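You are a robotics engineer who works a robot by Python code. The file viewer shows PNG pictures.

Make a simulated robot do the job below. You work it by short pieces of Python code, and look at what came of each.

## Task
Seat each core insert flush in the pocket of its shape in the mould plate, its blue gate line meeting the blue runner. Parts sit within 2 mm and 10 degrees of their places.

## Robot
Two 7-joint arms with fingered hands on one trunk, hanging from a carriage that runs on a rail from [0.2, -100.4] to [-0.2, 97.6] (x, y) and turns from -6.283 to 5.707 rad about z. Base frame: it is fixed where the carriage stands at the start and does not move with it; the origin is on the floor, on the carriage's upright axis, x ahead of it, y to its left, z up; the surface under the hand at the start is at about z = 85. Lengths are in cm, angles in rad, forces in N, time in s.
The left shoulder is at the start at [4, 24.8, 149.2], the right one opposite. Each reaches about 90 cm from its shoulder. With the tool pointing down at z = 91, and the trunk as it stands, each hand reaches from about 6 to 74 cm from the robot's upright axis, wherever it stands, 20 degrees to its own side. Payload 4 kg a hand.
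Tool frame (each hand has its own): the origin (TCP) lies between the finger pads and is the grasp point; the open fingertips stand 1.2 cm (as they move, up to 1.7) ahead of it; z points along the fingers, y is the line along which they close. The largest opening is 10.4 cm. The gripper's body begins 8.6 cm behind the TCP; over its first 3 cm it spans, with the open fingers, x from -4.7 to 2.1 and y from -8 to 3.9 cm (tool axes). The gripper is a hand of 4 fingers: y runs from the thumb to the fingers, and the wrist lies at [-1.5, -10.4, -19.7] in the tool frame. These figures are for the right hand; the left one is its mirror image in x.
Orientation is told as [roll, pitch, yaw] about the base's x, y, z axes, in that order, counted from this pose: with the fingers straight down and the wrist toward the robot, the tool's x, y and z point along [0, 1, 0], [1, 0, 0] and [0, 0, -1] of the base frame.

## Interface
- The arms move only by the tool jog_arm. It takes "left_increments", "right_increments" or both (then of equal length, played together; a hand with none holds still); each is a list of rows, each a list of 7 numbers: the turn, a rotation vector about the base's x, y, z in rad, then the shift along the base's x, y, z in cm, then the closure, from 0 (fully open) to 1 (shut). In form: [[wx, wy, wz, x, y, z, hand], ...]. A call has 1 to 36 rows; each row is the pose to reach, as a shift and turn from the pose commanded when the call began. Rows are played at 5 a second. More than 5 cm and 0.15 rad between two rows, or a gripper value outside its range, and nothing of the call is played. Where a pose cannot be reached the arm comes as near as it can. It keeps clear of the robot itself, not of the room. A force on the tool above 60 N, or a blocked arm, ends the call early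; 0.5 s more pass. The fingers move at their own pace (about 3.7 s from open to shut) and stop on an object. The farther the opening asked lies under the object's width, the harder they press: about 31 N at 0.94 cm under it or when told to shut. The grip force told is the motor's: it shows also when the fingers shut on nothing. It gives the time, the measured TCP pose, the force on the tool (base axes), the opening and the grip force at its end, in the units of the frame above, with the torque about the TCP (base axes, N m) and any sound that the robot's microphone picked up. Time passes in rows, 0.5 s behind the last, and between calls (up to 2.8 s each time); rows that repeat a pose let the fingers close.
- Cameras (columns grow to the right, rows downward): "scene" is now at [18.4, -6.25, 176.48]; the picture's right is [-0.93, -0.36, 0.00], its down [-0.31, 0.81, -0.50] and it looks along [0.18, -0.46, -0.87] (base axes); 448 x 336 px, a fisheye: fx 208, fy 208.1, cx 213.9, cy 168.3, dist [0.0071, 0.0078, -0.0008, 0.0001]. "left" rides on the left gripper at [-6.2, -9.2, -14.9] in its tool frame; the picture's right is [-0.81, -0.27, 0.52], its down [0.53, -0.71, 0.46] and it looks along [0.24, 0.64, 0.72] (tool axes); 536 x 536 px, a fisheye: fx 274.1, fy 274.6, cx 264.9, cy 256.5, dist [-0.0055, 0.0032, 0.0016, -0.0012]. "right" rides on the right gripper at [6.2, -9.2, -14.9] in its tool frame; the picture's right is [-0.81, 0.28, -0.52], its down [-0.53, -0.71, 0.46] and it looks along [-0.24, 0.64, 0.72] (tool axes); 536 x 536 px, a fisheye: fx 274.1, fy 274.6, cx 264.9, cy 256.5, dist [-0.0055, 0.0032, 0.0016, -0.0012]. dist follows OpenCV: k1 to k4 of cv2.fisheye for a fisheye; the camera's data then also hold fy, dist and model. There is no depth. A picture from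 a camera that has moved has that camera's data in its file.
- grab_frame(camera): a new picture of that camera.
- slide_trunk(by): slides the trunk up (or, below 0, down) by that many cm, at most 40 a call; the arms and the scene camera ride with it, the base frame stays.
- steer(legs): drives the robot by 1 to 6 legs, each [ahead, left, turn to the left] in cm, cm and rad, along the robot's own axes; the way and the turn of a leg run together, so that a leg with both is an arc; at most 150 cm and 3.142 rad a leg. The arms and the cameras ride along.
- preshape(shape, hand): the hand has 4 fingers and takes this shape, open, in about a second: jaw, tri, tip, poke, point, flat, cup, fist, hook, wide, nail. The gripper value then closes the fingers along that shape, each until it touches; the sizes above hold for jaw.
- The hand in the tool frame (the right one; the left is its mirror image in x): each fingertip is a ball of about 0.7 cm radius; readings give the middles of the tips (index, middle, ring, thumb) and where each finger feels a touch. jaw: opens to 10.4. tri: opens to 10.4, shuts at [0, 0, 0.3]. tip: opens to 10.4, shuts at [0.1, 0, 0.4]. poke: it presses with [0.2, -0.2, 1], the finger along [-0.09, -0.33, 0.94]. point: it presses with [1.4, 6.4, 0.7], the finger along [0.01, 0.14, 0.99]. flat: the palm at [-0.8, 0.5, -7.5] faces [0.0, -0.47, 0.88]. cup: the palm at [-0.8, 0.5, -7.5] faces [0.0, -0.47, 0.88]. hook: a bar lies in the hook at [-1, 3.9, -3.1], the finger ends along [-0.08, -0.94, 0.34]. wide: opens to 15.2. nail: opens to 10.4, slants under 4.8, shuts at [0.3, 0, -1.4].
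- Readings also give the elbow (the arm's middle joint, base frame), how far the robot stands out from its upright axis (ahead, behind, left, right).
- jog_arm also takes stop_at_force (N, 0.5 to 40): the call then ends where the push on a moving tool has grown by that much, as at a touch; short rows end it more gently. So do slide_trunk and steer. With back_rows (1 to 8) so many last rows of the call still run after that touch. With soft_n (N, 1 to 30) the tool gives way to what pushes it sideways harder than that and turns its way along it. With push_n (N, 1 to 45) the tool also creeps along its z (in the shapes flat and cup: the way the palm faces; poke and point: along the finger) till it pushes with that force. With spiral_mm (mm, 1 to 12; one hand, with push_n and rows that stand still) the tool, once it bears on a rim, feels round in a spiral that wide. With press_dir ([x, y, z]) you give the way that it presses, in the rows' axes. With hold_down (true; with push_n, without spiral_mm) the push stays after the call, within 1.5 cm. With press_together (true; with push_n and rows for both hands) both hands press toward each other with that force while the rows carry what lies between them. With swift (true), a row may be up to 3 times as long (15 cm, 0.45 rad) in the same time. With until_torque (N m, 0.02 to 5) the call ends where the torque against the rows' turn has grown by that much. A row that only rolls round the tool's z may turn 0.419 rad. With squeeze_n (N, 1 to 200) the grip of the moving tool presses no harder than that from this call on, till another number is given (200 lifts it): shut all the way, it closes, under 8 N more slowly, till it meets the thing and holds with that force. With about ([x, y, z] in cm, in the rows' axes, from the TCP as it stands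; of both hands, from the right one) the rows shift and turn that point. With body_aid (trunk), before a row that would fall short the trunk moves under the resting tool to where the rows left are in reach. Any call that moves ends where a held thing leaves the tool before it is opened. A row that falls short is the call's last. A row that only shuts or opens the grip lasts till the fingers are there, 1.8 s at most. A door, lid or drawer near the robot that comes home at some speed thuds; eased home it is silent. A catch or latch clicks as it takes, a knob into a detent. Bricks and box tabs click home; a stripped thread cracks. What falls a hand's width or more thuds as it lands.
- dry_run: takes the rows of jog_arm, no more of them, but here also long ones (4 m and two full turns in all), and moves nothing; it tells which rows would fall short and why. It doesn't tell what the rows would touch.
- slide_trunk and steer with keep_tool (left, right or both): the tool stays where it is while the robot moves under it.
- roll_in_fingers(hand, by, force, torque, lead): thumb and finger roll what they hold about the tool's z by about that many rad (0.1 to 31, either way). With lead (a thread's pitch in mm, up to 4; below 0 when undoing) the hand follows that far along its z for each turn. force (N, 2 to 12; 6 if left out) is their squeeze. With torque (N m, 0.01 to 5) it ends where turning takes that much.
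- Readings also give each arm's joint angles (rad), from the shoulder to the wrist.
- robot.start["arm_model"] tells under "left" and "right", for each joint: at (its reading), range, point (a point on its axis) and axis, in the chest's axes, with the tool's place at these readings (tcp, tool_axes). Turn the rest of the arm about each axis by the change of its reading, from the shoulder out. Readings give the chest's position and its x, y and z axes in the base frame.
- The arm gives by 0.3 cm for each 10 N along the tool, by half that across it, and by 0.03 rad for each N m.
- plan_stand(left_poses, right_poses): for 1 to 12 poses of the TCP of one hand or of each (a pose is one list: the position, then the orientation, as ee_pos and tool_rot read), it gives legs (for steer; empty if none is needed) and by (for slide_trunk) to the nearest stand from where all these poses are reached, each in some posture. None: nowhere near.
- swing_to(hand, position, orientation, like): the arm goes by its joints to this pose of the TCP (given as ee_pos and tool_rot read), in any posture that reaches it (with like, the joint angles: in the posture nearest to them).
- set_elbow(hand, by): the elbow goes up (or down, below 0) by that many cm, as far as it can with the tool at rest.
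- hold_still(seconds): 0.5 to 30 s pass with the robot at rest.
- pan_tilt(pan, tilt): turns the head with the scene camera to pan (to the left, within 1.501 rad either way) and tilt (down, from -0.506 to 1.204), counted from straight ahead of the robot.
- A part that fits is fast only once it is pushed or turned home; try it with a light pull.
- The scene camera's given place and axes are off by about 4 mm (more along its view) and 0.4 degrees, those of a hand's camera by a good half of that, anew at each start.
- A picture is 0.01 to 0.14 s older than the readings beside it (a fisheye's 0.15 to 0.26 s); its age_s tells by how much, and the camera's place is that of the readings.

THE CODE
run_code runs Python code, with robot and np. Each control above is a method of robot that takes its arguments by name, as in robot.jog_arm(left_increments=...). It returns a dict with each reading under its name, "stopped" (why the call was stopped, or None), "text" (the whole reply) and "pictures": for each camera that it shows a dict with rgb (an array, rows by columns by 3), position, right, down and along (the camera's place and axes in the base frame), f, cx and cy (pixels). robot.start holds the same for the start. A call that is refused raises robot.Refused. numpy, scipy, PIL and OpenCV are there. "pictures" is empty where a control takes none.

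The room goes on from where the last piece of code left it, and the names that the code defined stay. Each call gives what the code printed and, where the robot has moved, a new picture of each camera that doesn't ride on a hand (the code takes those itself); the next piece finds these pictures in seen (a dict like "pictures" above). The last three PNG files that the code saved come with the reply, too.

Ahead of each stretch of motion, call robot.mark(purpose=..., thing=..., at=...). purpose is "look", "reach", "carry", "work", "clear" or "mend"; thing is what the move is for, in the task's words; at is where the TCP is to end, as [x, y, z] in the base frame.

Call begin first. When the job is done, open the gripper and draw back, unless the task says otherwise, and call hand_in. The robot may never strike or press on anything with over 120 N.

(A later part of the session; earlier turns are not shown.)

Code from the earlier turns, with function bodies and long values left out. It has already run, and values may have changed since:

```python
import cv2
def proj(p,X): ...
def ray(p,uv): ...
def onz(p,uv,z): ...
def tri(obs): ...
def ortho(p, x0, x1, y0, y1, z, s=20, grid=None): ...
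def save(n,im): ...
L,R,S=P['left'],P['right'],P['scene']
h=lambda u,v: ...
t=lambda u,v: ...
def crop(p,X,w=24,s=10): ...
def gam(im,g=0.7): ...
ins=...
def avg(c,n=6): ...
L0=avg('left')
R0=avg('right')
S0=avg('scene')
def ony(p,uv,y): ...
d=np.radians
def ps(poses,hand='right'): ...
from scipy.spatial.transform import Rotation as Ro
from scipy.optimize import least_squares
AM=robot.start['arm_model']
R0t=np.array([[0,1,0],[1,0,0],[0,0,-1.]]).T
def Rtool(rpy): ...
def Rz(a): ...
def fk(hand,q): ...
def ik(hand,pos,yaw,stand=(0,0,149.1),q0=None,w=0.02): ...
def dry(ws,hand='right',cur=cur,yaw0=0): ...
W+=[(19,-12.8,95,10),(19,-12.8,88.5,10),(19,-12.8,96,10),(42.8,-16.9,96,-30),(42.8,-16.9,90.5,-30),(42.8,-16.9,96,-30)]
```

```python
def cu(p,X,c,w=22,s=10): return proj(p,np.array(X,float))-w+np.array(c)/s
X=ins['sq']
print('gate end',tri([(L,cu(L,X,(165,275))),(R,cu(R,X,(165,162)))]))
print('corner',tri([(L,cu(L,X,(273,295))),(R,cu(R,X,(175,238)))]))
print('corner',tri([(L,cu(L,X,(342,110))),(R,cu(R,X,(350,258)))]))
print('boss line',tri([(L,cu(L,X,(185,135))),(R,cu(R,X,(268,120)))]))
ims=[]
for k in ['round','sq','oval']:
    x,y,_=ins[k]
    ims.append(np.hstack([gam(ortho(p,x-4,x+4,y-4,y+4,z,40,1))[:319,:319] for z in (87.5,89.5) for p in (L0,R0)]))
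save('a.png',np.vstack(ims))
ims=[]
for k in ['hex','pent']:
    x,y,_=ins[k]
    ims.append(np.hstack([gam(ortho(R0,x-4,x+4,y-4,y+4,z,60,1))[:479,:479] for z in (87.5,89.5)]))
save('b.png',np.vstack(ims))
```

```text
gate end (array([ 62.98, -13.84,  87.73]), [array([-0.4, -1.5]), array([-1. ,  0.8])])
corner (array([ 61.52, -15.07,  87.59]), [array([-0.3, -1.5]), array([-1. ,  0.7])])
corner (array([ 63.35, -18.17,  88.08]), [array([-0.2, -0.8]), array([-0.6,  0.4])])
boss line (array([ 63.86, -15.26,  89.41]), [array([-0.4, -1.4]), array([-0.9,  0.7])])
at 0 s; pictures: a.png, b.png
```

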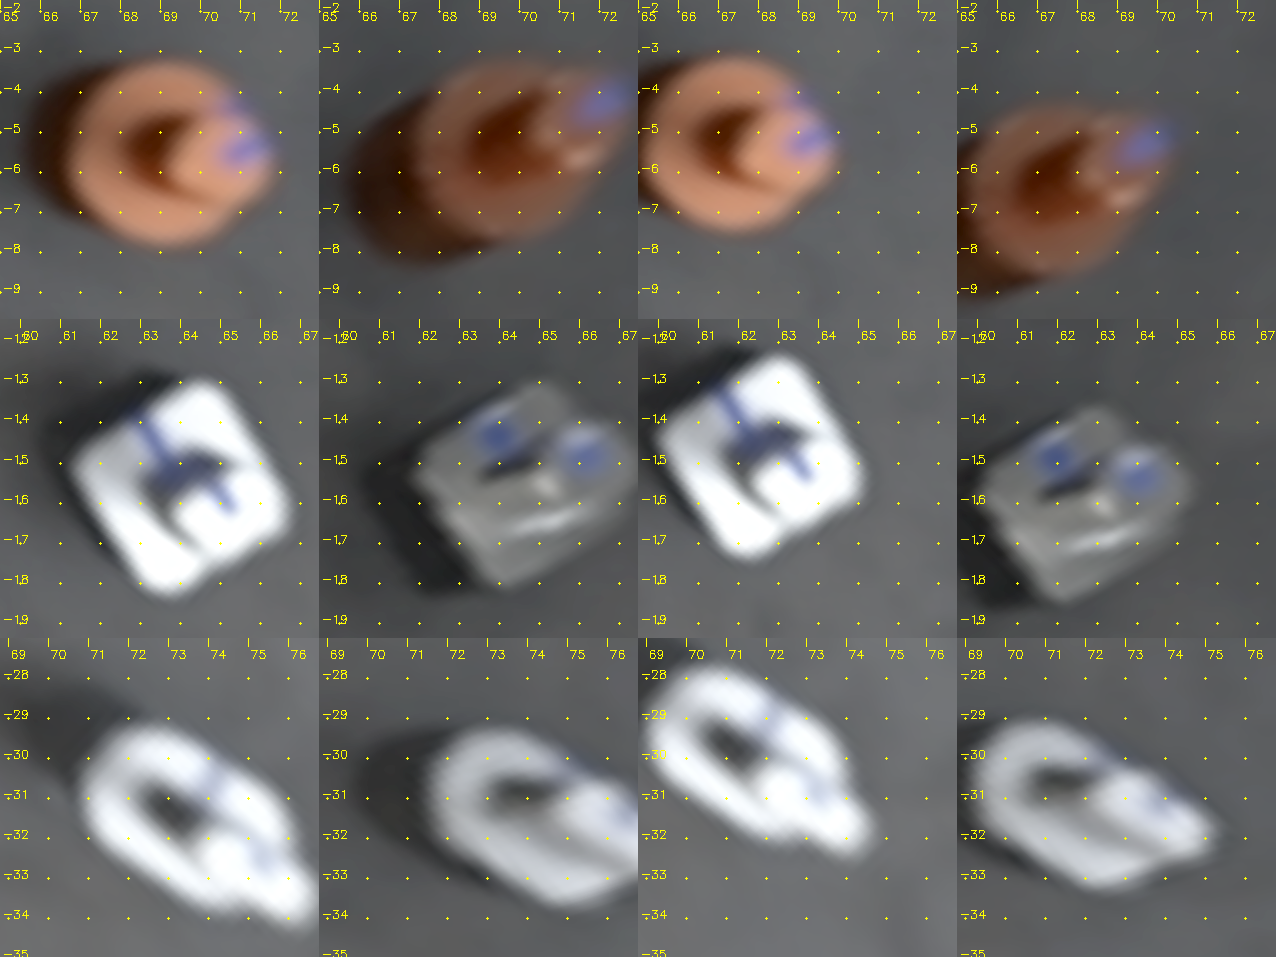

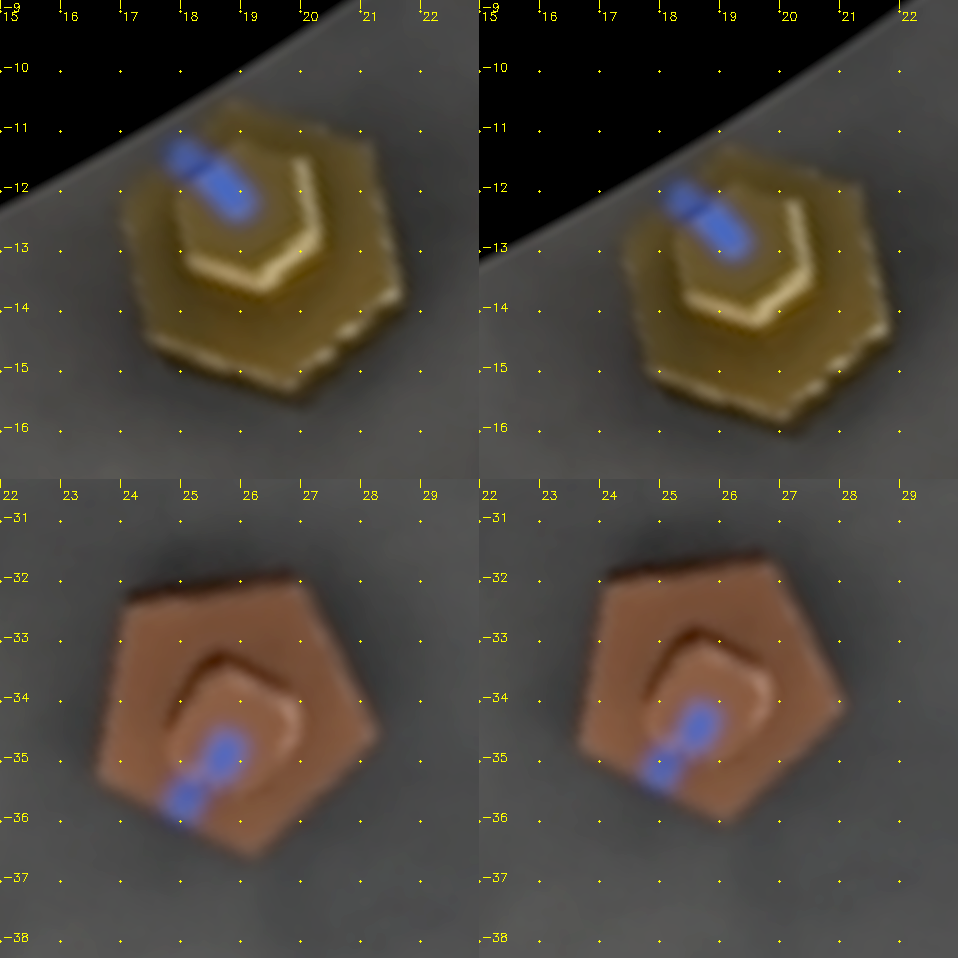

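```python
last=robot.start
CMD=np.array([33.62,-31.39,112.28,0.,0.])   # x,y,z,yaw(deg),grip as commanded
def show(r,extra=()):
    for ln in r['text'].split('\n'):
        if ln.startswith('left_') or ln.startswith(('chest axes','stands out','head pan','trunk travel')): continue
        print(ln)
def path(start,ws,v=3.2,wv=7.0,rad=4.0,nmin=2):
    pts=[np.array(start,float)]+[np.array(w,float) for w in ws]
    dense=[pts[0]]
    for i in range(1,len(pts)-1):
        a,b,c=pts[i-1],pts[i],pts[i+1]
        la=max(np.linalg.norm((b-a)[:3]),1e-6); lc=max(np.linalg.norm((c-b)[:3]),1e-6)
        p0=b+(a-b)*min(rad/la,.5); p1=b+(c-b)*min(rad/lc,.5)
        for s in np.linspace(0,1,15): dense.append((1-s)**2*p0+2*s*(1-s)*b+s*s*p1)
    dense.append(pts[-1]); D=np.array(dense); df=np.diff(D,axis=0)
    T=np.r_[0,np.cumsum(np.maximum(np.linalg.norm(df[:,:3],axis=1)/v,np.abs(df[:,3])/wv)+1e-9)]
    n=nmin
    while True:
        k=np.arange(n); sp=np.minimum(1,np.minimum(k+.7,n-k-.4)/3.)
        if sp.sum()>=T[-1]: break
        n+=1
    s=np.cumsum(sp)/sp.sum()*T[-1]
    return np.stack([np.interp(s,T,D[:,j]) for j in range(5)],1)
def torows(Q,c): return [[0,0,float(d(q[3]-c[3])),*map(float,q[:3]-c[:3]),float(np.clip(q[4],0,1))] for q in Q]
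def meas(r): return np.r_[r['right_ee_pos'],np.degrees(r['right_tool_rot'][2])]
def go(ws,v=3.2,wv=7.0,rad=4.0,nmin=2,quiet=False,**kw):
    global CMD,last
    Q=path(CMD,ws,v,wv,rad,nmin)
    assert len(Q)<=36,len(Q)
    rows=torows(Q,CMD)
    tx=robot.dry_run(right_increments=rows)['text']
    assert tx.startswith('every row'),tx
    r=robot.jog_arm(right_increments=rows,**kw); last=r
    CMD=Q[-1].copy()
    if r['stopped']: CMD[:4]=meas(r)
    if not quiet: show(r)
    print('rows',len(Q),'cmd',CMD,'stopped',r['stopped'])
    return r
V={}
def look(name):
    p=avg('right',6); p['tcp']=np.array(last['right_ee_pos']); p['rpy']=np.array(last['right_tool_rot']); p['cmd']=CMD.copy(); p['tips']=np.array(last['right_fingertips']); p['q']=np.array(last['right_joint angles'])
    V[name]=p
    save('hand.png',cv2.resize(gam(p['rgb'],.8),None,fx=2,fy=2,interpolation=cv2.INTER_CUBIC))
    return p
R0['tcp']=np.array(last['right_ee_pos']); R0['rpy']=np.array(last['right_tool_rot']); R0['cmd']=CMD.copy(); R0['tips']=np.array(last['right_fingertips']); V['start']=R0
robot.mark(purpose='reach',thing='pentagon core insert',at=[25.7,-34.0,88.9])
r=robot.preshape(shape='tri',hand='right'); show(r)
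r=go([(25.75,-33.9,94,-29.5,0.55)])
p=look('pent_hover')
```

```text
time: 0.9
right_ee_pos: [33.65, -31.39, 112.35]
right_tool_rot: [0.0, 0.0, 0.0]
right_wrist_force: [-0.2, 0.9, 0.2]
right_moment: [-0.02, -0.02, -0.01]
right_grip_width: 10.22
right_grip_force: 0.2
right_shape: tri
right_fingertips: [[1.0, 5.84, 0.29], [-0.93, 5.94, 0.39], [-2.53, -0.62, -5.02], [-0.01, -5.92, 0.13]]
right_joint angles: [-0.302, 1.763, -0.476, 2.51, 0.185, -0.834, 1.618]
right_elbow: [8.01, -56.81, 153.04]
robot x, y, heading: [0.17, -0.09, -0.001]
chest position: [-0.02, 0.04, 149.1]
time: 3.2
right_ee_pos: [25.58, -33.93, 93.8]
right_tool_rot: [0.001, -0.002, -0.515]
right_wrist_force: [0.0, -0.8, 0.1]
right_moment: [0.0, 0.0, 0.05]
right_grip_width: 4.61
right_grip_force: 0.1
right_shape: tri
right_fingertips: [[0.83, 2.9, 0.28], [-0.91, 2.89, 0.27], [-2.5, -0.67, -5.63], [0.0, -2.92, 0.21]]
right_joint angles: [-0.478, 1.129, -0.67, 2.143, -0.326, -1.103, 1.871]
right_elbow: [-1.0, -53.41, 134.4]
right joints allow a turn about the tool's z of: [2.094, -1.222]
robot x, y, heading: [0.17, -0.09, -0.001]
chest position: [-0.02, 0.04, 149.1]
rows 9 cmd [ 25.75 -33.9   94.   -29.5    0.55] stopped None
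at 3 s; pictures: scene, hand.png
```

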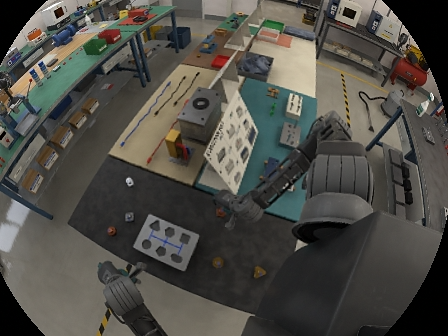

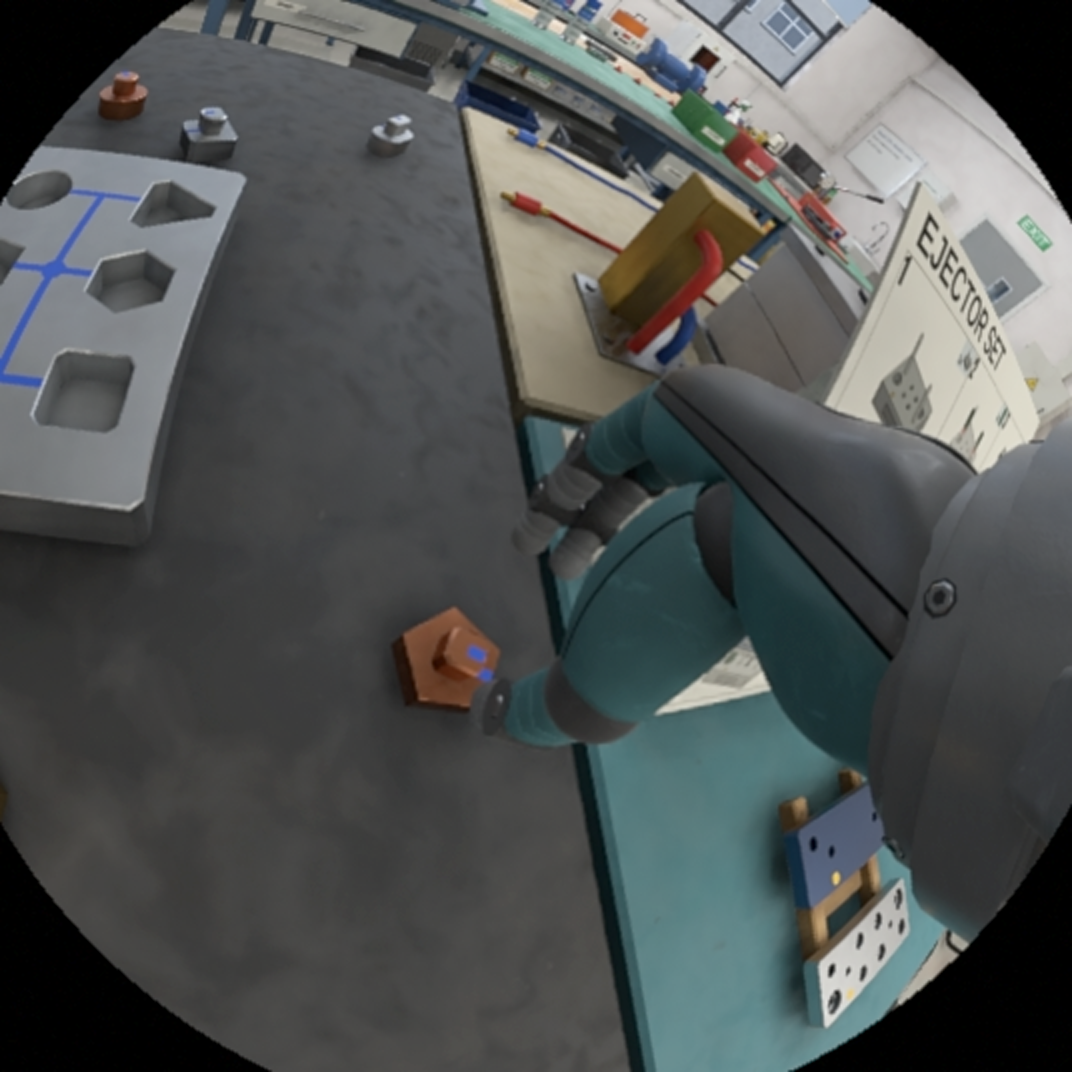

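```python
p=V['pent_hover']
x,y=25.8,-34
save('a.png',np.hstack([gam(ortho(p,x-3.5,x+3.5,y-3.5,y+3.5,z,70,1))[:489,:489] for z in (85,87.5,89.4)]))
save('b.png',gam(ortho(p,28,58,-23,-2,89.3,40,1)))
def zoom(p,u0,v0,w,hh,s,g=.7):
    M=np.array([[1/s,0,u0],[0,1/s,v0]])
    return gam(cv2.warpAffine(p['rgb'],M,(int(w*s),int(hh*s)),flags=cv2.INTER_CUBIC|cv2.WARP_INVERSE_MAP),g).copy()
im=zoom(p,180,235,140,150,7)
Rt=Rtool(p['rpy'])
for tp in p['tips']:
    X=p['tcp']+Rt@tp; uv=(proj(p,X)-[180,235])*7; rr=0.7/np.linalg.norm(X-p['position'])*274*7
    cv2.circle(im,tuple(int(a) for a in uv),int(rr),(255,255,0),1)
save('c.png',im)
print(Rt.T@(p['position']-p['tcp']),Rt.T@p['right'],Rt.T@p['down'],Rt.T@p['along'])
q=V['start'];Rt=Rtool(q['rpy']);print(Rt.T@(q['position']-q['tcp']))
```

```text
[  6.04  -9.06 -15.  ] [-0.81  0.28 -0.52] [-0.53 -0.71  0.45] [-0.24  0.64  0.73]
[  6.07  -9.23 -14.76]
at 3 s; pictures: a.png, b.png, c.png
```

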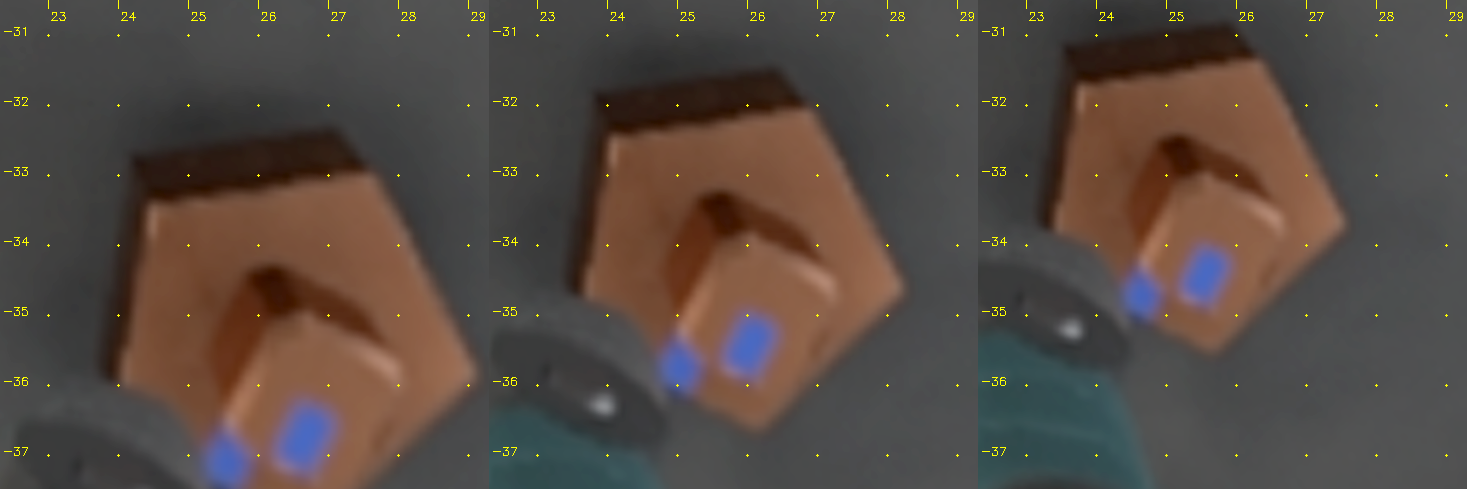

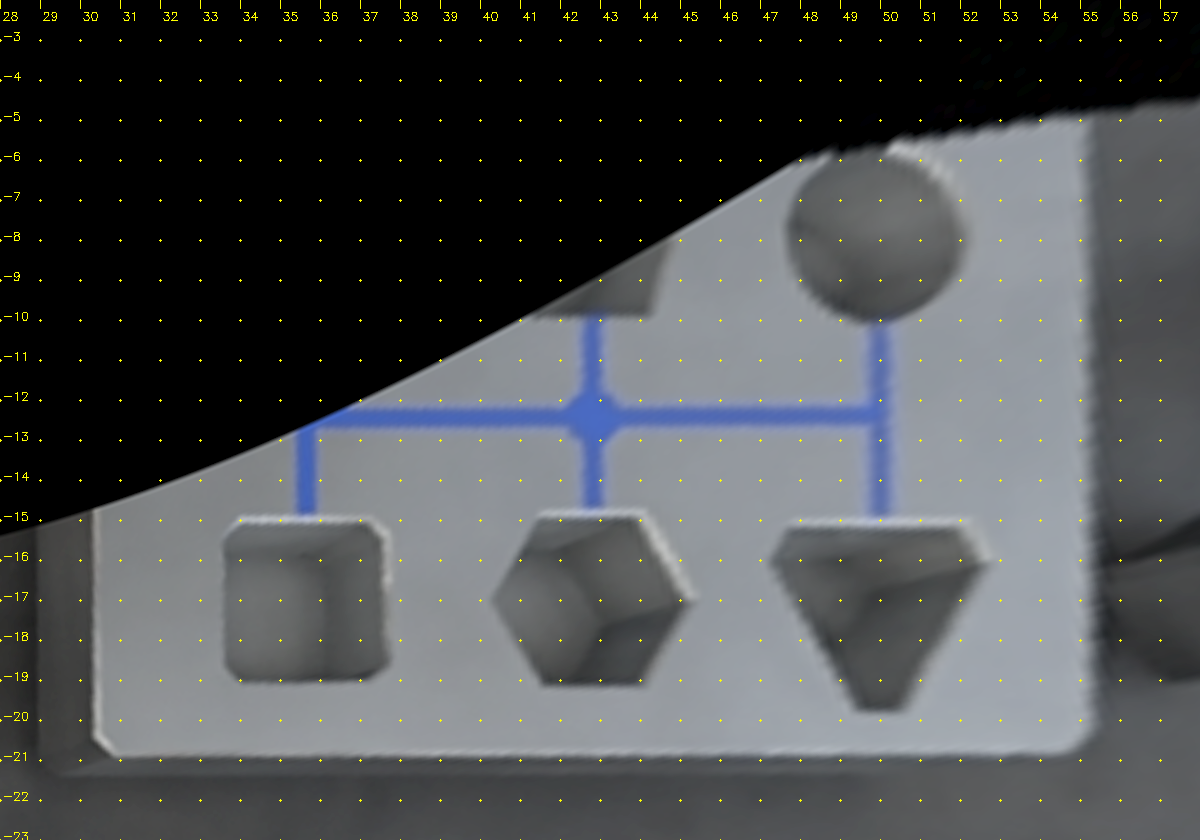

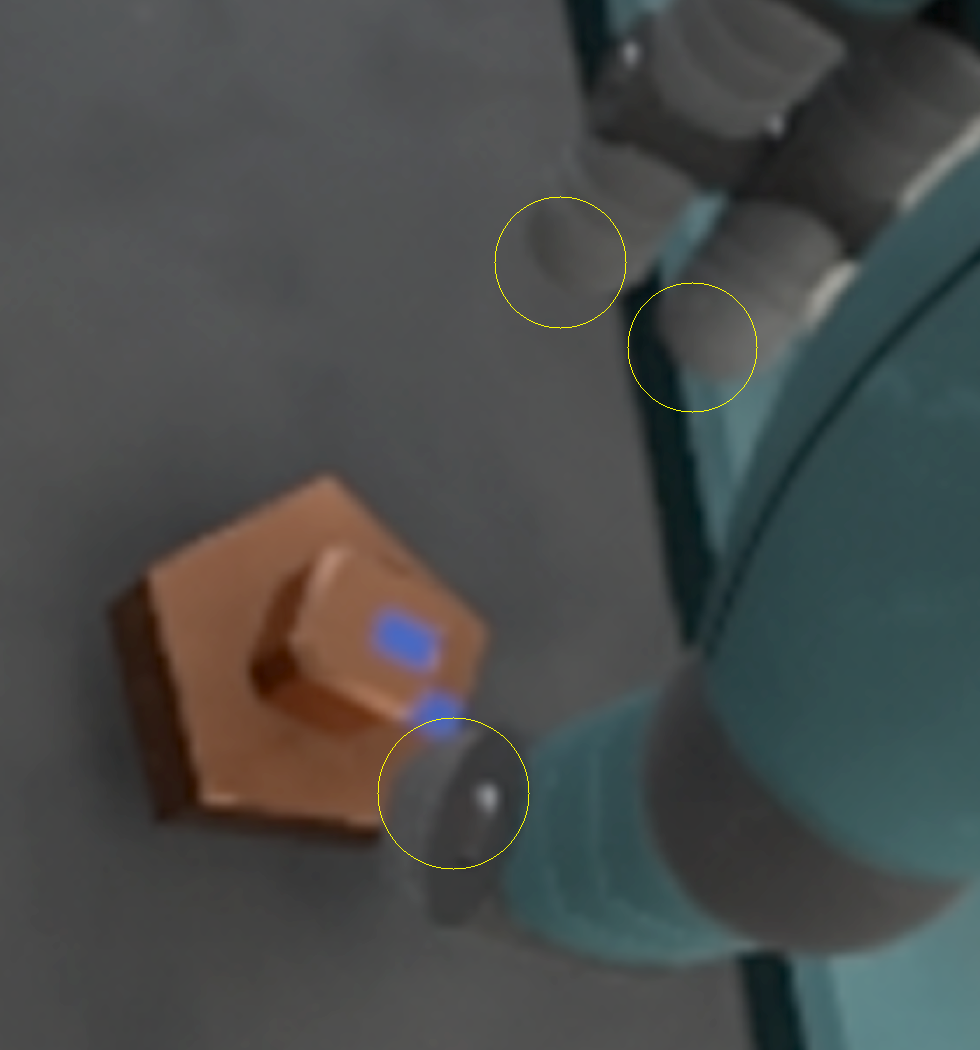

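```python
from scipy.ndimage import map_coordinates, gaussian_filter1d
def samp(p,uv):
    if '_f' not in p: p['_f']=p['rgb'].astype(np.float32)
    uv=np.asarray(uv,np.float32); sh=uv.shape[:-1]; u=uv.reshape(-1,2)
    return np.stack([map_coordinates(p['_f'][...,c],[u[:,1],u[:,0]],order=1,mode='constant') for c in range(3)],-1).reshape(*sh,3)
PL=np.array([42.8,-12.4,89.3,0.004])
def pw(P2,pl=None):
    pl=PL if pl is None else pl
    P2=np.asarray(P2,float); c,s=np.cos(pl[3]),np.sin(pl[3])
    return np.stack([pl[0]+c*P2[...,0]-s*P2[...,1],pl[1]+s*P2[...,0]+c*P2[...,1],np.full(P2.shape[:-1],pl[2])],-1)
def runner_obs(p):
    segs=[]
    for a in np.r_[np.arange(-6.3,-1.1,.25),np.arange(1.2,6.4,.25)]: segs.append(((a,0),(0,1),3))
    for i,xx in enumerate((-7.2,0,7.2)):
        lo=1.1 if i==1 else .8
        for a in np.r_[np.arange(-2.0,-lo+.01,.15),np.arange(lo,2.01,.15)]: segs.append(((xx,a),(1,0),i))
    out=[]; ts=np.linspace(-1.0,1.0,81)
    for c,n,i in segs:
        c=np.array(c);n=np.array(n)
        uv=proj(p,pw(c+ts[:,None]*n))
        H,Wd=p['rgb'].shape[:2]
        if uv.min()<2 or uv[:,0].max()>Wd-3 or uv[:,1].max()>H-3: continue
        v=samp(p,uv); b=v[:,2]-v[:,0]
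        e0,e1=v[:6].mean(),v[-6:].mean()
        if min(e0,e1)<55 or abs(e0-e1)>.15*e0 or b.max()<40: continue
        sg=b-np.linspace(b[:6].mean(),b[-6:].mean(),len(ts))
        lum=v@[.299,.587,.114]; sl=np.linspace(lum[:6].mean(),lum[-6:].mean(),len(ts))-lum
        cs=[]
        for s_ in (sg,sl):
            w=np.clip(s_-.3*s_.max(),0,.45*s_.max()); cs.append((w*ts).sum()/max(w.sum(),1e-9))
        if abs(cs[0]-cs[1])>.08: continue
        out.append((*proj(p,pw(c+np.mean(cs)*n)),i))
    return np.array(out).reshape(-1,3)
def adj(p,m,e=np.zeros(6)):
    q=dict(p); C=np.stack([p['right'],p['down'],p['along']],1)
    C2=cv2.Rodrigues(np.array(e[3:]))[0]@C@cv2.Rodrigues(np.array(m[3:]))[0]
    q['position']=p['position']+C@m[:3]+e[:3]; q['right'],q['down'],q['along']=C2.T
    return q
V['L0']=L0; V['S0']=S0
def BA(verbose=True):
    global PL,MR,A,PITCH
    names=[]
    for n,p in V.items():
        if 'ro' not in p: p['ro']=runner_obs(p)
        if len(p['ro'])>12: names.append(n)
    def f(x):
        pl=x[:4];pit=x[4];m=x[5:11];res=[m[:3]/.2,m[3:]/.004,[(pit-7.2)/.02]]
        for i,n in enumerate(names):
            e=x[11+6*i:17+6*i]; p=V[n]
            if n[0] in 'LS':
                k=1 if n[0]=='L' else 2
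                q=adj(p,np.zeros(6),e); res+=[e[:3]/.22/k,e[3:]/.0045/k]
            else: q=adj(p,m,e); res+=[e[:3]/.06,e[3:]/.0015]
            o=p['ro']; X=onz(q,o[:,:2],pl[2]); dist=np.linalg.norm(X-q['position'],axis=1); Y=(X-pl[:3])@Rz(pl[3])
            res.append(np.where(o[:,2]==3,Y[:,1],Y[:,0]-(o[:,2]-1)*pit)/(dist/p['f']*.4))
        return np.concatenate(res)
    s=least_squares(f,np.r_[PL,7.2,np.zeros(6+6*len(names))],loss='soft_l1',f_scale=2,x_scale='jac')
    x=s.x; PL=x[:4].copy(); MR=x[5:11].copy(); PITCH=x[4]
    sd=np.sqrt(np.diag(np.linalg.inv(s.jac.T@s.jac)))
    A={n:(adj(p,MR) if n[0] not in 'LS' else p) for n,p in V.items()}
    for i,n in enumerate(names):
        e=x[11+6*i:17+6*i]; A[n]=adj(V[n],MR if n[0] not in 'LS' else np.zeros(6),e)
        if verbose: print(n,len(V[n]['ro']),e[:3],np.degrees(e[3:]))
    print('plate',PL[:3],round(np.degrees(PL[3]),2),'sd',sd[:3],'pitch',round(PITCH,3),'mount',MR[:3],np.degrees(MR[3:]),'rms',round(s.fun.std(),2))
BA()
def ngon(n,ap,a0=0):   # side normal at a0 (gate along +x)
    Rr=ap/np.cos(np.pi/n); a=a0+np.pi/n+np.arange(n)*2*np.pi/n
    return np.stack([Rr*np.cos(a),Rr*np.sin(a)],1)
ims=[]
for k in ['round','sq','oval']:
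    x,y,_=ins[k]
    ims.append(np.hstack([gam(crop(A['pent_hover'],[x+.5,y,87.3],20,10))]))
save('a.png',np.hstack(ims))
```

```text
start 92 [-0.02  0.    0.02] [ 0.01  0.01 -0.  ]
pent_hover 72 [ 0.01 -0.   -0.01] [-0.    0.02 -0.  ]
L0 92 [ 0.16  0.01 -0.07] [ 0.02 -0.11  0.1 ]
S0 19 [-0.04 -0.01  0.07] [-0.03 -0.   -0.01]
plate [ 42.83 -12.27  89.17] 0.23 sd [0.15 0.15 0.19] pitch 7.193 mount [-0.04  0.04 -0.11] [-0.14 -0.06 -0.04] rms 0.14
at 3 s; pictures: a.png
```

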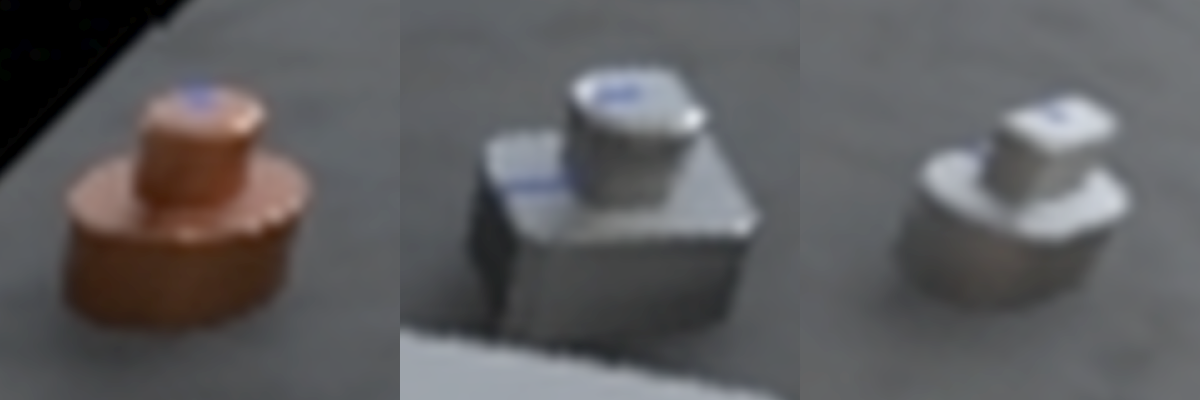

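```python
def poly_pts(Vx,step=.12,trim=.2):
    Pp=[];N=[]
    for a,b in zip(Vx,np.roll(Vx,-1,0)):
        l=np.linalg.norm(b-a); tt=(b-a)/l
        for s in np.arange(trim,l-trim+1e-6,step): Pp.append(a+s*tt); N.append([tt[1],-tt[0]])
    return np.array(Pp),np.array(N)
def rrect(hx,hy,r,step=.12):
    Pp=[];N=[]
    cs=[(hx-r,hy-r),(-hx+r,hy-r),(-hx+r,-hy+r),(hx-r,-hy+r)]
    for i in range(4):
        for a in np.arange(0,np.pi/2,step/r):
            n=np.array([np.cos(a+i*np.pi/2),np.sin(a+i*np.pi/2)]); Pp.append(cs[i]+r*n); N.append(n)
        n=np.array([np.cos((i+1)*np.pi/2),np.sin((i+1)*np.pi/2)]); a,b=np.array(cs[i]),np.array(cs[(i+1)%4]); l=np.linalg.norm(b-a)
        for s in np.arange(0,l,step): Pp.append(a+(b-a)*s/l+r*n); N.append(n)
    return np.array(Pp),np.array(N)
def trunc_tri(a,b):
    Vx=[]
    for i in range(6):
        n=np.array([[np.cos(j*np.pi/3),np.sin(j*np.pi/3)] for j in (i,i+1)])
        Vx.append(np.linalg.solve(n,[a,b] if i%2==0 else [b,a]))
    return np.array(Vx)
SH={'pent':poly_pts(ngon(5,1.95)),'hex':poly_pts(ngon(6,2.05)),'sq':rrect(1.95,1.95,.55),'round':rrect(2.1,2.1,2.1),'oval':rrect(1.5,2.45,1.5),'tri':poly_pts(trunc_tri(1.8,2.65))}
def opts(k,pose,dl=0,tilt=(0,0),dz=0):
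    Pp,N=SH[k] if isinstance(k,str) else k
    Rm=cv2.Rodrigues(np.array([tilt[0],tilt[1],0.]))[0]@Rz(d(pose[3]))
    return np.c_[Pp+dl*N,np.full(len(Pp),dz)]@Rm.T+pose[:3],np.c_[N,np.zeros(len(N))]@Rm.T
def occl(p,X):
    # fingers in front of the points
    o=np.zeros(len(X),bool)
    if 'tips' not in p: return o
    Rt=Rtool(p['rpy']); dv=X-p['position']; dist=np.linalg.norm(dv,axis=1); dv=dv/dist[:,None]
    balls=[]
    for i in (0,1): balls+=[(p['tips'][i]+np.array([0,.5,-.8])*s,.8) for s in (0,.6,1.2,1.8)]
    balls+=[(p['tips'][3]+np.array([0,-.6,-.8])*s,.95+.1*s) for s in (0,.6,1.2,1.8,2.5,3.2,4)]
    for c,r_ in balls:
        c=p['tcp']+Rt@c-p['position']; al=dv@c
        o|=(np.sqrt(np.maximum(c@c-al**2,0))<r_)&(al<dist+.3)
    return o
def edges(p,X,N,w,sign=0,minj=8):
    ts=np.arange(-w-.1,w+.1001,.01); uv=proj(p,X[:,None]+ts[None,:,None]*N[:,None]); v=samp(p,uv)
    lum=v@[.299,.587,.114]
    ppc=np.linalg.norm(uv[:,-1]-uv[:,0],axis=1).mean()/(ts[-1]-ts[0])
    g=gaussian_filter1d(lum,max(.6/ppc/.01,1),axis=1,order=1,mode='nearest')*100/ppc
    g=np.abs(g) if sign==0 else sign*g
    g=g[:,10:-10]; ts=ts[10:-10]; uv=uv[:,10:-10]
    j=g.argmax(1); i=np.arange(len(X))
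    ok=(j>0)&(j<len(ts)-1)&(g[i,j]>minj/3)&~occl(p,X)&(lum.min(1)>4)
    return uv[i,j],ok
def fit(k,ps_,pose,dl=0,free='xyad',sign=0,ws=(.35,.2,.12,.12),tilt=(0,0),sel=None,quiet=False):
    x=np.r_[pose,dl,tilt].astype(float); idx=['xyzadpq'.index(c) for c in free]
    for w in ws:
        X,N=opts(k,x[:4],x[4],x[5:]); E=[edges(p,X,N,w,sign) for p in ps_]
        if sel is not None: E=[(uv,ok&sel(p,X,N)) for p,(uv,ok) in zip(ps_,E)]
        def f(u):
            y=x.copy(); y[idx]=u; X,N=opts(k,y[:4],y[4],y[5:]); T=np.cross([0,0,1],N); res=[]
            for p,(uv,ok) in zip(ps_,E):
                a=proj(p,X); tt=proj(p,X+.01*T)-a; tt/=np.linalg.norm(tt,axis=1)[:,None]
                res.append(((uv-a)[:,0]*tt[:,1]-(uv-a)[:,1]*tt[:,0])[ok])
            return np.concatenate(res)
        s=least_squares(f,x[idx],loss='cauchy',f_scale=.3 if w<.15 else .8); x[idx]=s.x
    if not quiet: print(k if isinstance(k,str) else '', 'pose',x[:4],'dl %.3f'%x[4],'tilt',np.degrees(x[5:]),'n',len(s.fun),'mad %.2f'%np.median(abs(s.fun)))
    return x,E
def overlay(p,k,x,E=None,s=None,W=480,extra=(),half=4.0,g=.7):
    c=proj(p,x[:3]); w=half/np.linalg.norm(x[:3]-p['position'])*p['f']; s=W/2/w
    im=zoom(p,c[0]-w,c[1]-w,2*w+.01,2*w+.01,s,g)[:W,:W].copy()
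    X,_=opts(k,x[:4],x[4],x[5:7])
    for XX,col in [(X,(0,255,0))]+[(e,(255,255,0)) for e in extra]:
        for uv in (proj(p,XX)-c+w)*s: cv2.circle(im,(int(round(uv[0])),int(round(uv[1]))),1,col,-1)
    if E is not None:
        for uv in (E[0][E[1]]-c+w)*s: cv2.circle(im,(int(round(uv[0])),int(round(uv[1]))),1,(255,0,0),-1)
    return im
vs=[A['start'],A['pent_hover'],A['L0']]
I={}
rowsim=[]
for k,po in [('round',[69.2,-5.4,87.5,35]),('sq',[64.1,-15.5,87.5,122])]:
    x,E=fit(k,vs,po,free='xyzd'+('a' if k=='sq' else '')); I[k]=x
    rowsim.append(np.hstack([overlay(p,k,x,e,extra=[opts(k,x[:4],x[4],dz=-1.8)[0]]) for p,e in zip(vs,E)]))
save('a.png',np.vstack(rowsim))
x,E=fit('pent',vs[:2],[25.7,-34.1,87.5,-119.5],free='xyzad')
x,E=fit('pent',vs[:2],[25.7,-34.1,87.5,-119.5],free='xyad'); I['pent']=x
bo=opts(rrect(.95,.85,.3),x[:4],dz=1.6)[0]
save('b.png',np.hstack([overlay(p,'pent',x,e,W=700,extra=[bo,opts('pent',x[:4],x[4],dz=-1.8)[0]]) for p,e in zip(vs,E)]))
```

```text
round pose [69.4  -5.46 87.48 35.  ] dl 0.131 tilt [0. 0.] n 302 mad 0.07
sq pose [ 64.29 -15.56  87.54 121.29] dl 0.108 tilt [0. 0.] n 364 mad 0.07
pent pose [  25.65  -34.15   87.49 -117.36] dl 0.059 tilt [0. 0.] n 187 mad 0.14
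pent pose [  25.65  -34.15   87.5  -117.42] dl 0.058 tilt [0. 0.] n 187 mad 0.14
at 3 s; pictures: a.png, b.png
```

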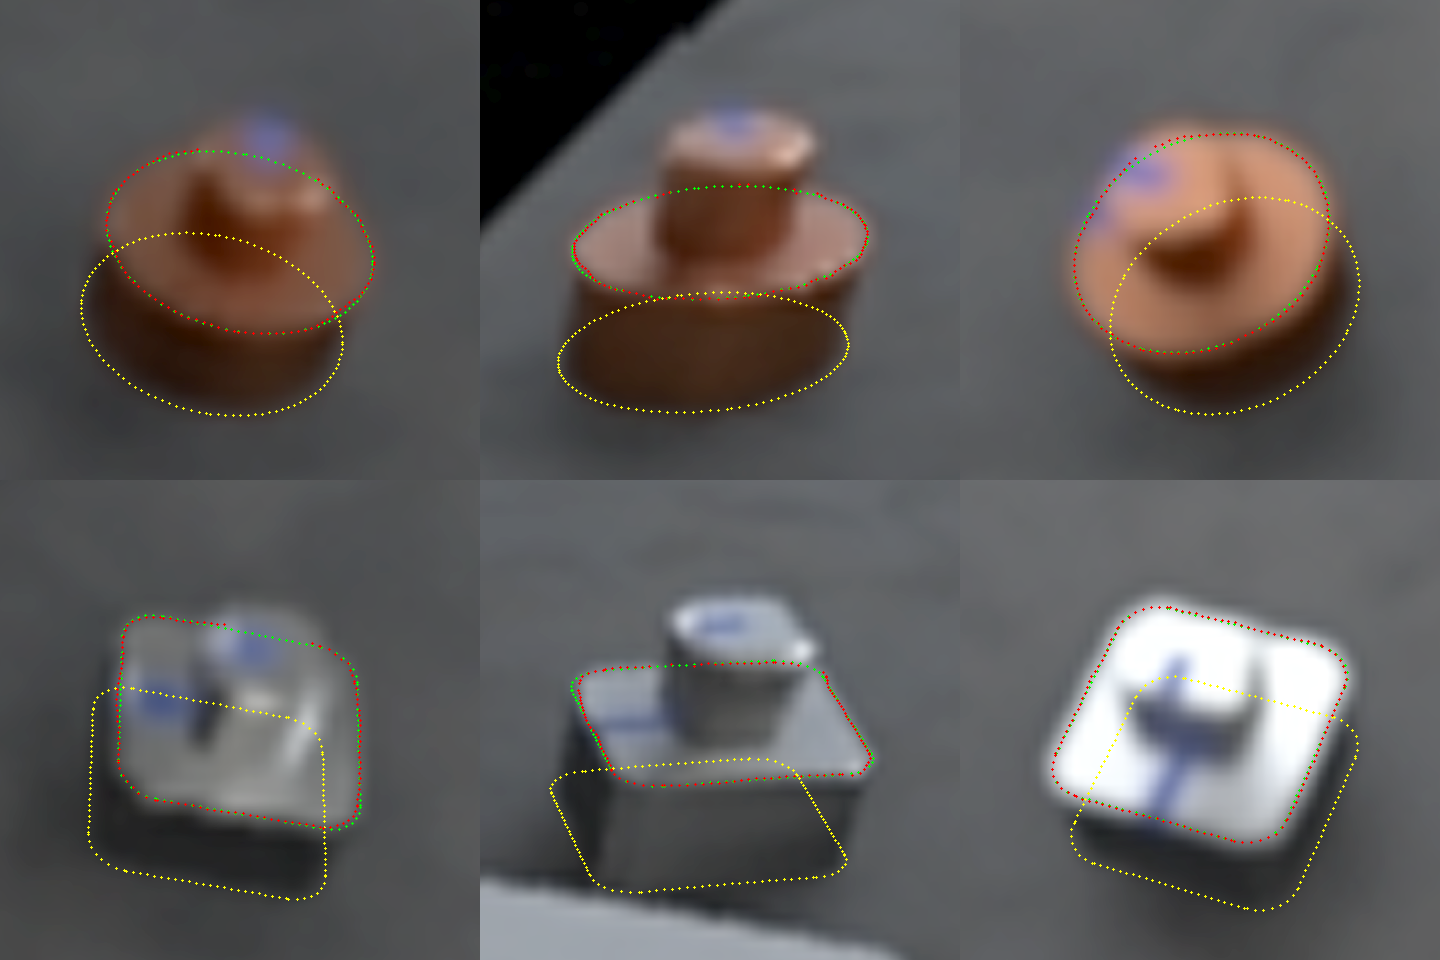

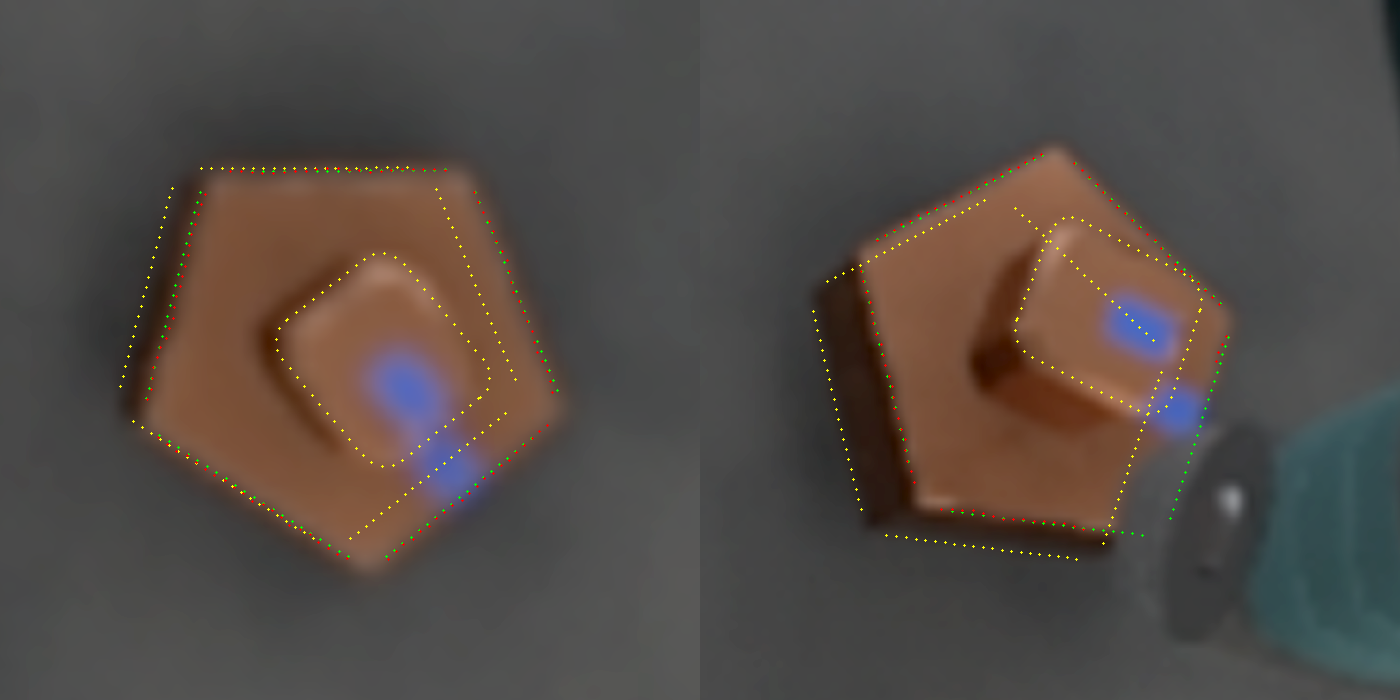

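```python
r=go([(25.72,-34.05,91.0,-27.4,0.66),(25.72,-34.05,88.8,-27.4,0.70)],v=1.2,rad=1,stop_at_force=5,quiet=True)
p=look('pent_pre'); print(meas(last),last['right_wrist_force'],last['right_fingertips'])
q=adj(p,MR)
x,E=fit('pent',[q],I['pent'][:4],I['pent'][4],free='xya')
def intool(p,x):
    Rt=Rtool(p['rpy']); return Rt.T@(x[:3]-p['tcp'])
print(intool(p,x))
def tipsX(p): return p['tcp']+p['tips']@Rtool(p['rpy']).T
save('a.png',overlay(q,'pent',x,E[0],W=900,extra=[tipsX(p)],half=4.5))
```

```text
rows 8 cmd [ 25.72 -34.05  88.8  -27.4    0.7 ] stopped None
[ 25.66 -34.01  88.75 -27.22] [-0.1, 0.2, 0.1] [[0.92, 2.23, 0.39], [-0.88, 2.42, 0.33], [-2.5, -0.67, -5.63], [0.03, -2.35, 0.22]]
pent pose [  46.5   -50.49   87.5  -128.87] dl 0.058 tilt [0. 0.] n 47 mad 0.12
[-5.13 26.07  1.21]
at 6 s; pictures: scene, hand.png, a.png
```

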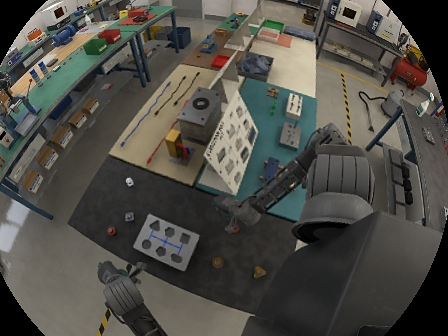

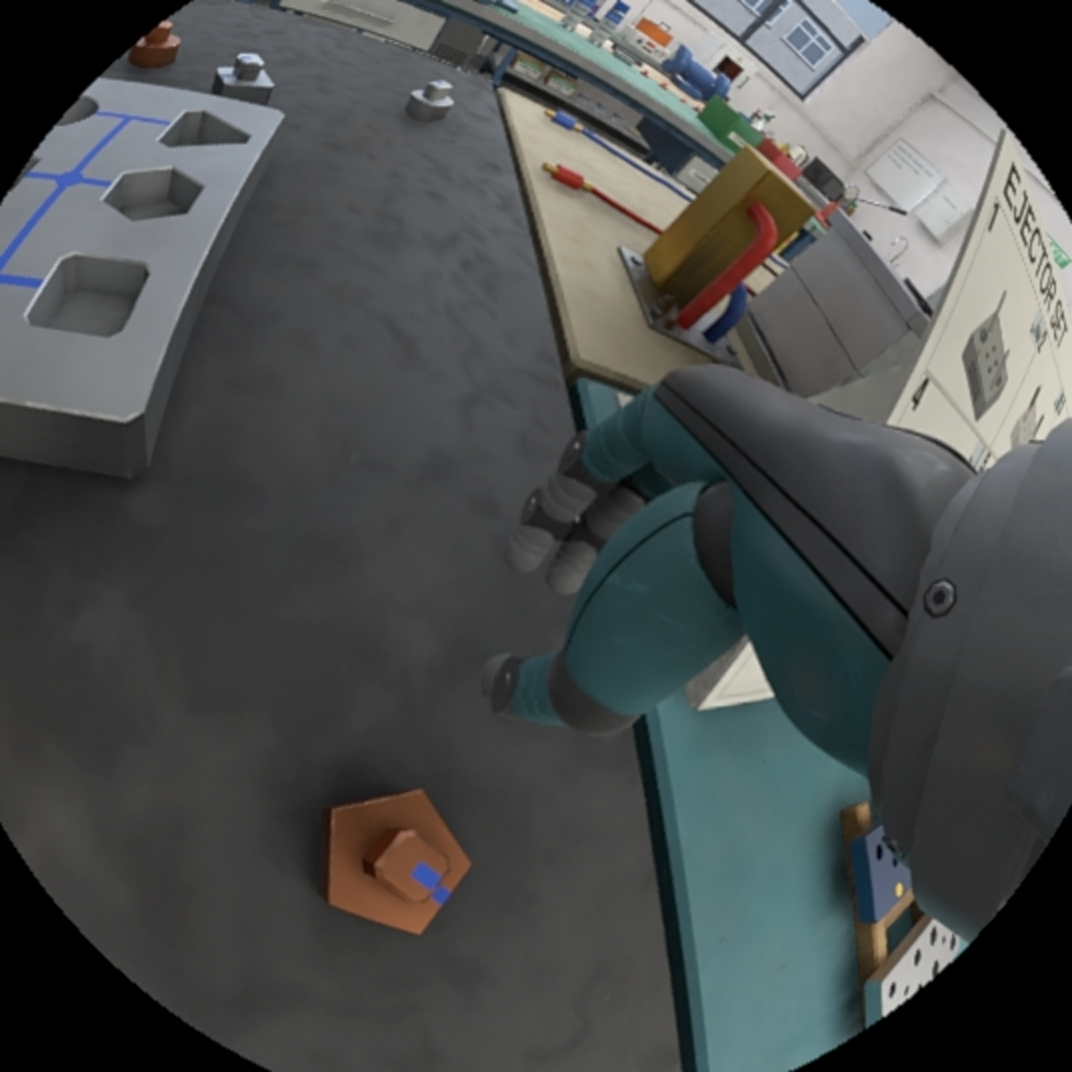

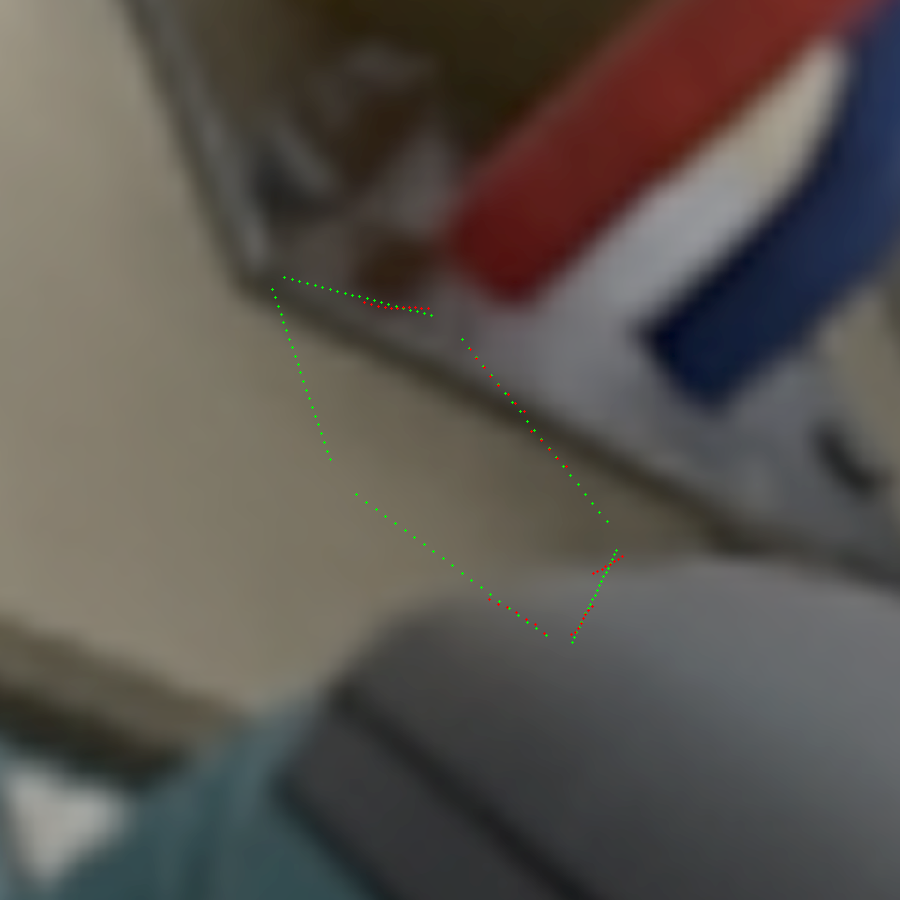

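```python
print(last['text'])
BA()
q=A['pent_pre']
vx=onz(q,np.array([h(330,808),h(420,790),h(472,864),h(420,935),h(328,908)]),87.5); print(vx,vx.mean(0))
g=onz(q,np.array(h(446,899)),87.5)-vx.mean(0); a=np.degrees(np.arctan2(g[1],g[0]))
x,E=fit('pent',[q],[*vx.mean(0),a],I['pent'][4],free='xyad')
save('a.png',overlay(q,'pent',x,E[0],W=800,extra=[opts(rrect(.95,.85,.3),x[:4],dz=1.6)[0]]))
S1=avg('scene')
save('b.png',np.vstack([ortho(S0,-5,80,-45,0,87.5,12,5),ortho(S1,-5,80,-45,0,87.5,12,5)]))
```

```text
time: 6.0
left_ee_pos: [45.68, 4.97, 110.01]
left_tool_rot: [-0.002, -0.001, -0.001]
left_wrist_force: [0.7, -0.5, 0.2]
left_moment: [-0.02, 0.03, -0.02]
left_grip_width: 10.37
left_grip_force: 0.1
left_shape: jaw
left_fingertips: [[-0.66, 5.75, 0.26], [1.08, 5.86, 0.38], [2.76, 6.04, 0.04], [0.0, -5.92, 0.22]]
left_joint angles: [0.099, 0.129, -0.628, 2.021, -0.218, -1.504, 0.621]
left_elbow: [9.82, 27.24, 117.34]
right_ee_pos: [25.66, -34.01, 88.75]
right_tool_rot: [0.002, 0.001, -0.475]
right_wrist_force: [-0.1, 0.2, 0.1]
right_moment: [0.02, 0.04, -0.01]
right_grip_width: 3.43
right_grip_force: 0.1
right_shape: tri
right_fingertips: [[0.92, 2.23, 0.39], [-0.88, 2.42, 0.33], [-2.5, -0.67, -5.63], [0.03, -2.35, 0.22]]
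right_joint angles: [-0.436, 1.014, -0.712, 1.965, -0.403, -0.986, 1.843]
right_elbow: [-2.12, -51.26, 131.13]
right joints allow a turn about the tool's z of: [2.618, -5.76]
trunk travel left (down, up): [-61.4, 14.9]
robot x, y, heading: [0.17, -0.09, -0.001]
stands out: [53.3, 9.4, 34.5, 59.5]
chest position: [-0.02, 0.04, 149.1]
chest axes: [[1.0, 0.0, 0.0], [0.0, 1.0, 0.0], [0.0, 0.0, 1.0]]
head pan, tilt: [-1.204, 1.052]
start 92 [-0.02  0.01  0.01] [ 0.01  0.02 -0.  ]
pent_hover 72 [ 0.    0.01 -0.02] [-0.    0.05  0.01]
L0 92 [ 0.17  0.03 -0.07] [ 0.03 -0.12  0.09]
S0 19 [-0.04 -0.    0.07] [-0.01 -0.   -0.01]
pent_pre 69 [ 0.01 -0.02  0.01] [-0.   -0.04 -0.01]
plate [ 42.84 -12.25  89.15] 0.22 sd [0.15 0.14 0.18] pitch 7.195 mount [-0.03  0.03 -0.1 ] [-0.13 -0.09 -0.01] rms 0.14
[[ 19.78 -27.45  87.5 ]
 [ 20.22 -30.27  87.5 ]
 [ 17.68 -31.7   87.5 ]
 [ 15.62 -29.71  87.5 ]
 [ 16.79 -27.09  87.5 ]] [ 18.02 -29.25  87.5 ]
pent pose [  18.07  -29.26   87.5  -133.97] dl 0.030 tilt [0. 0.] n 105 mad 0.19
at 6 s; pictures: a.png, b.png
```

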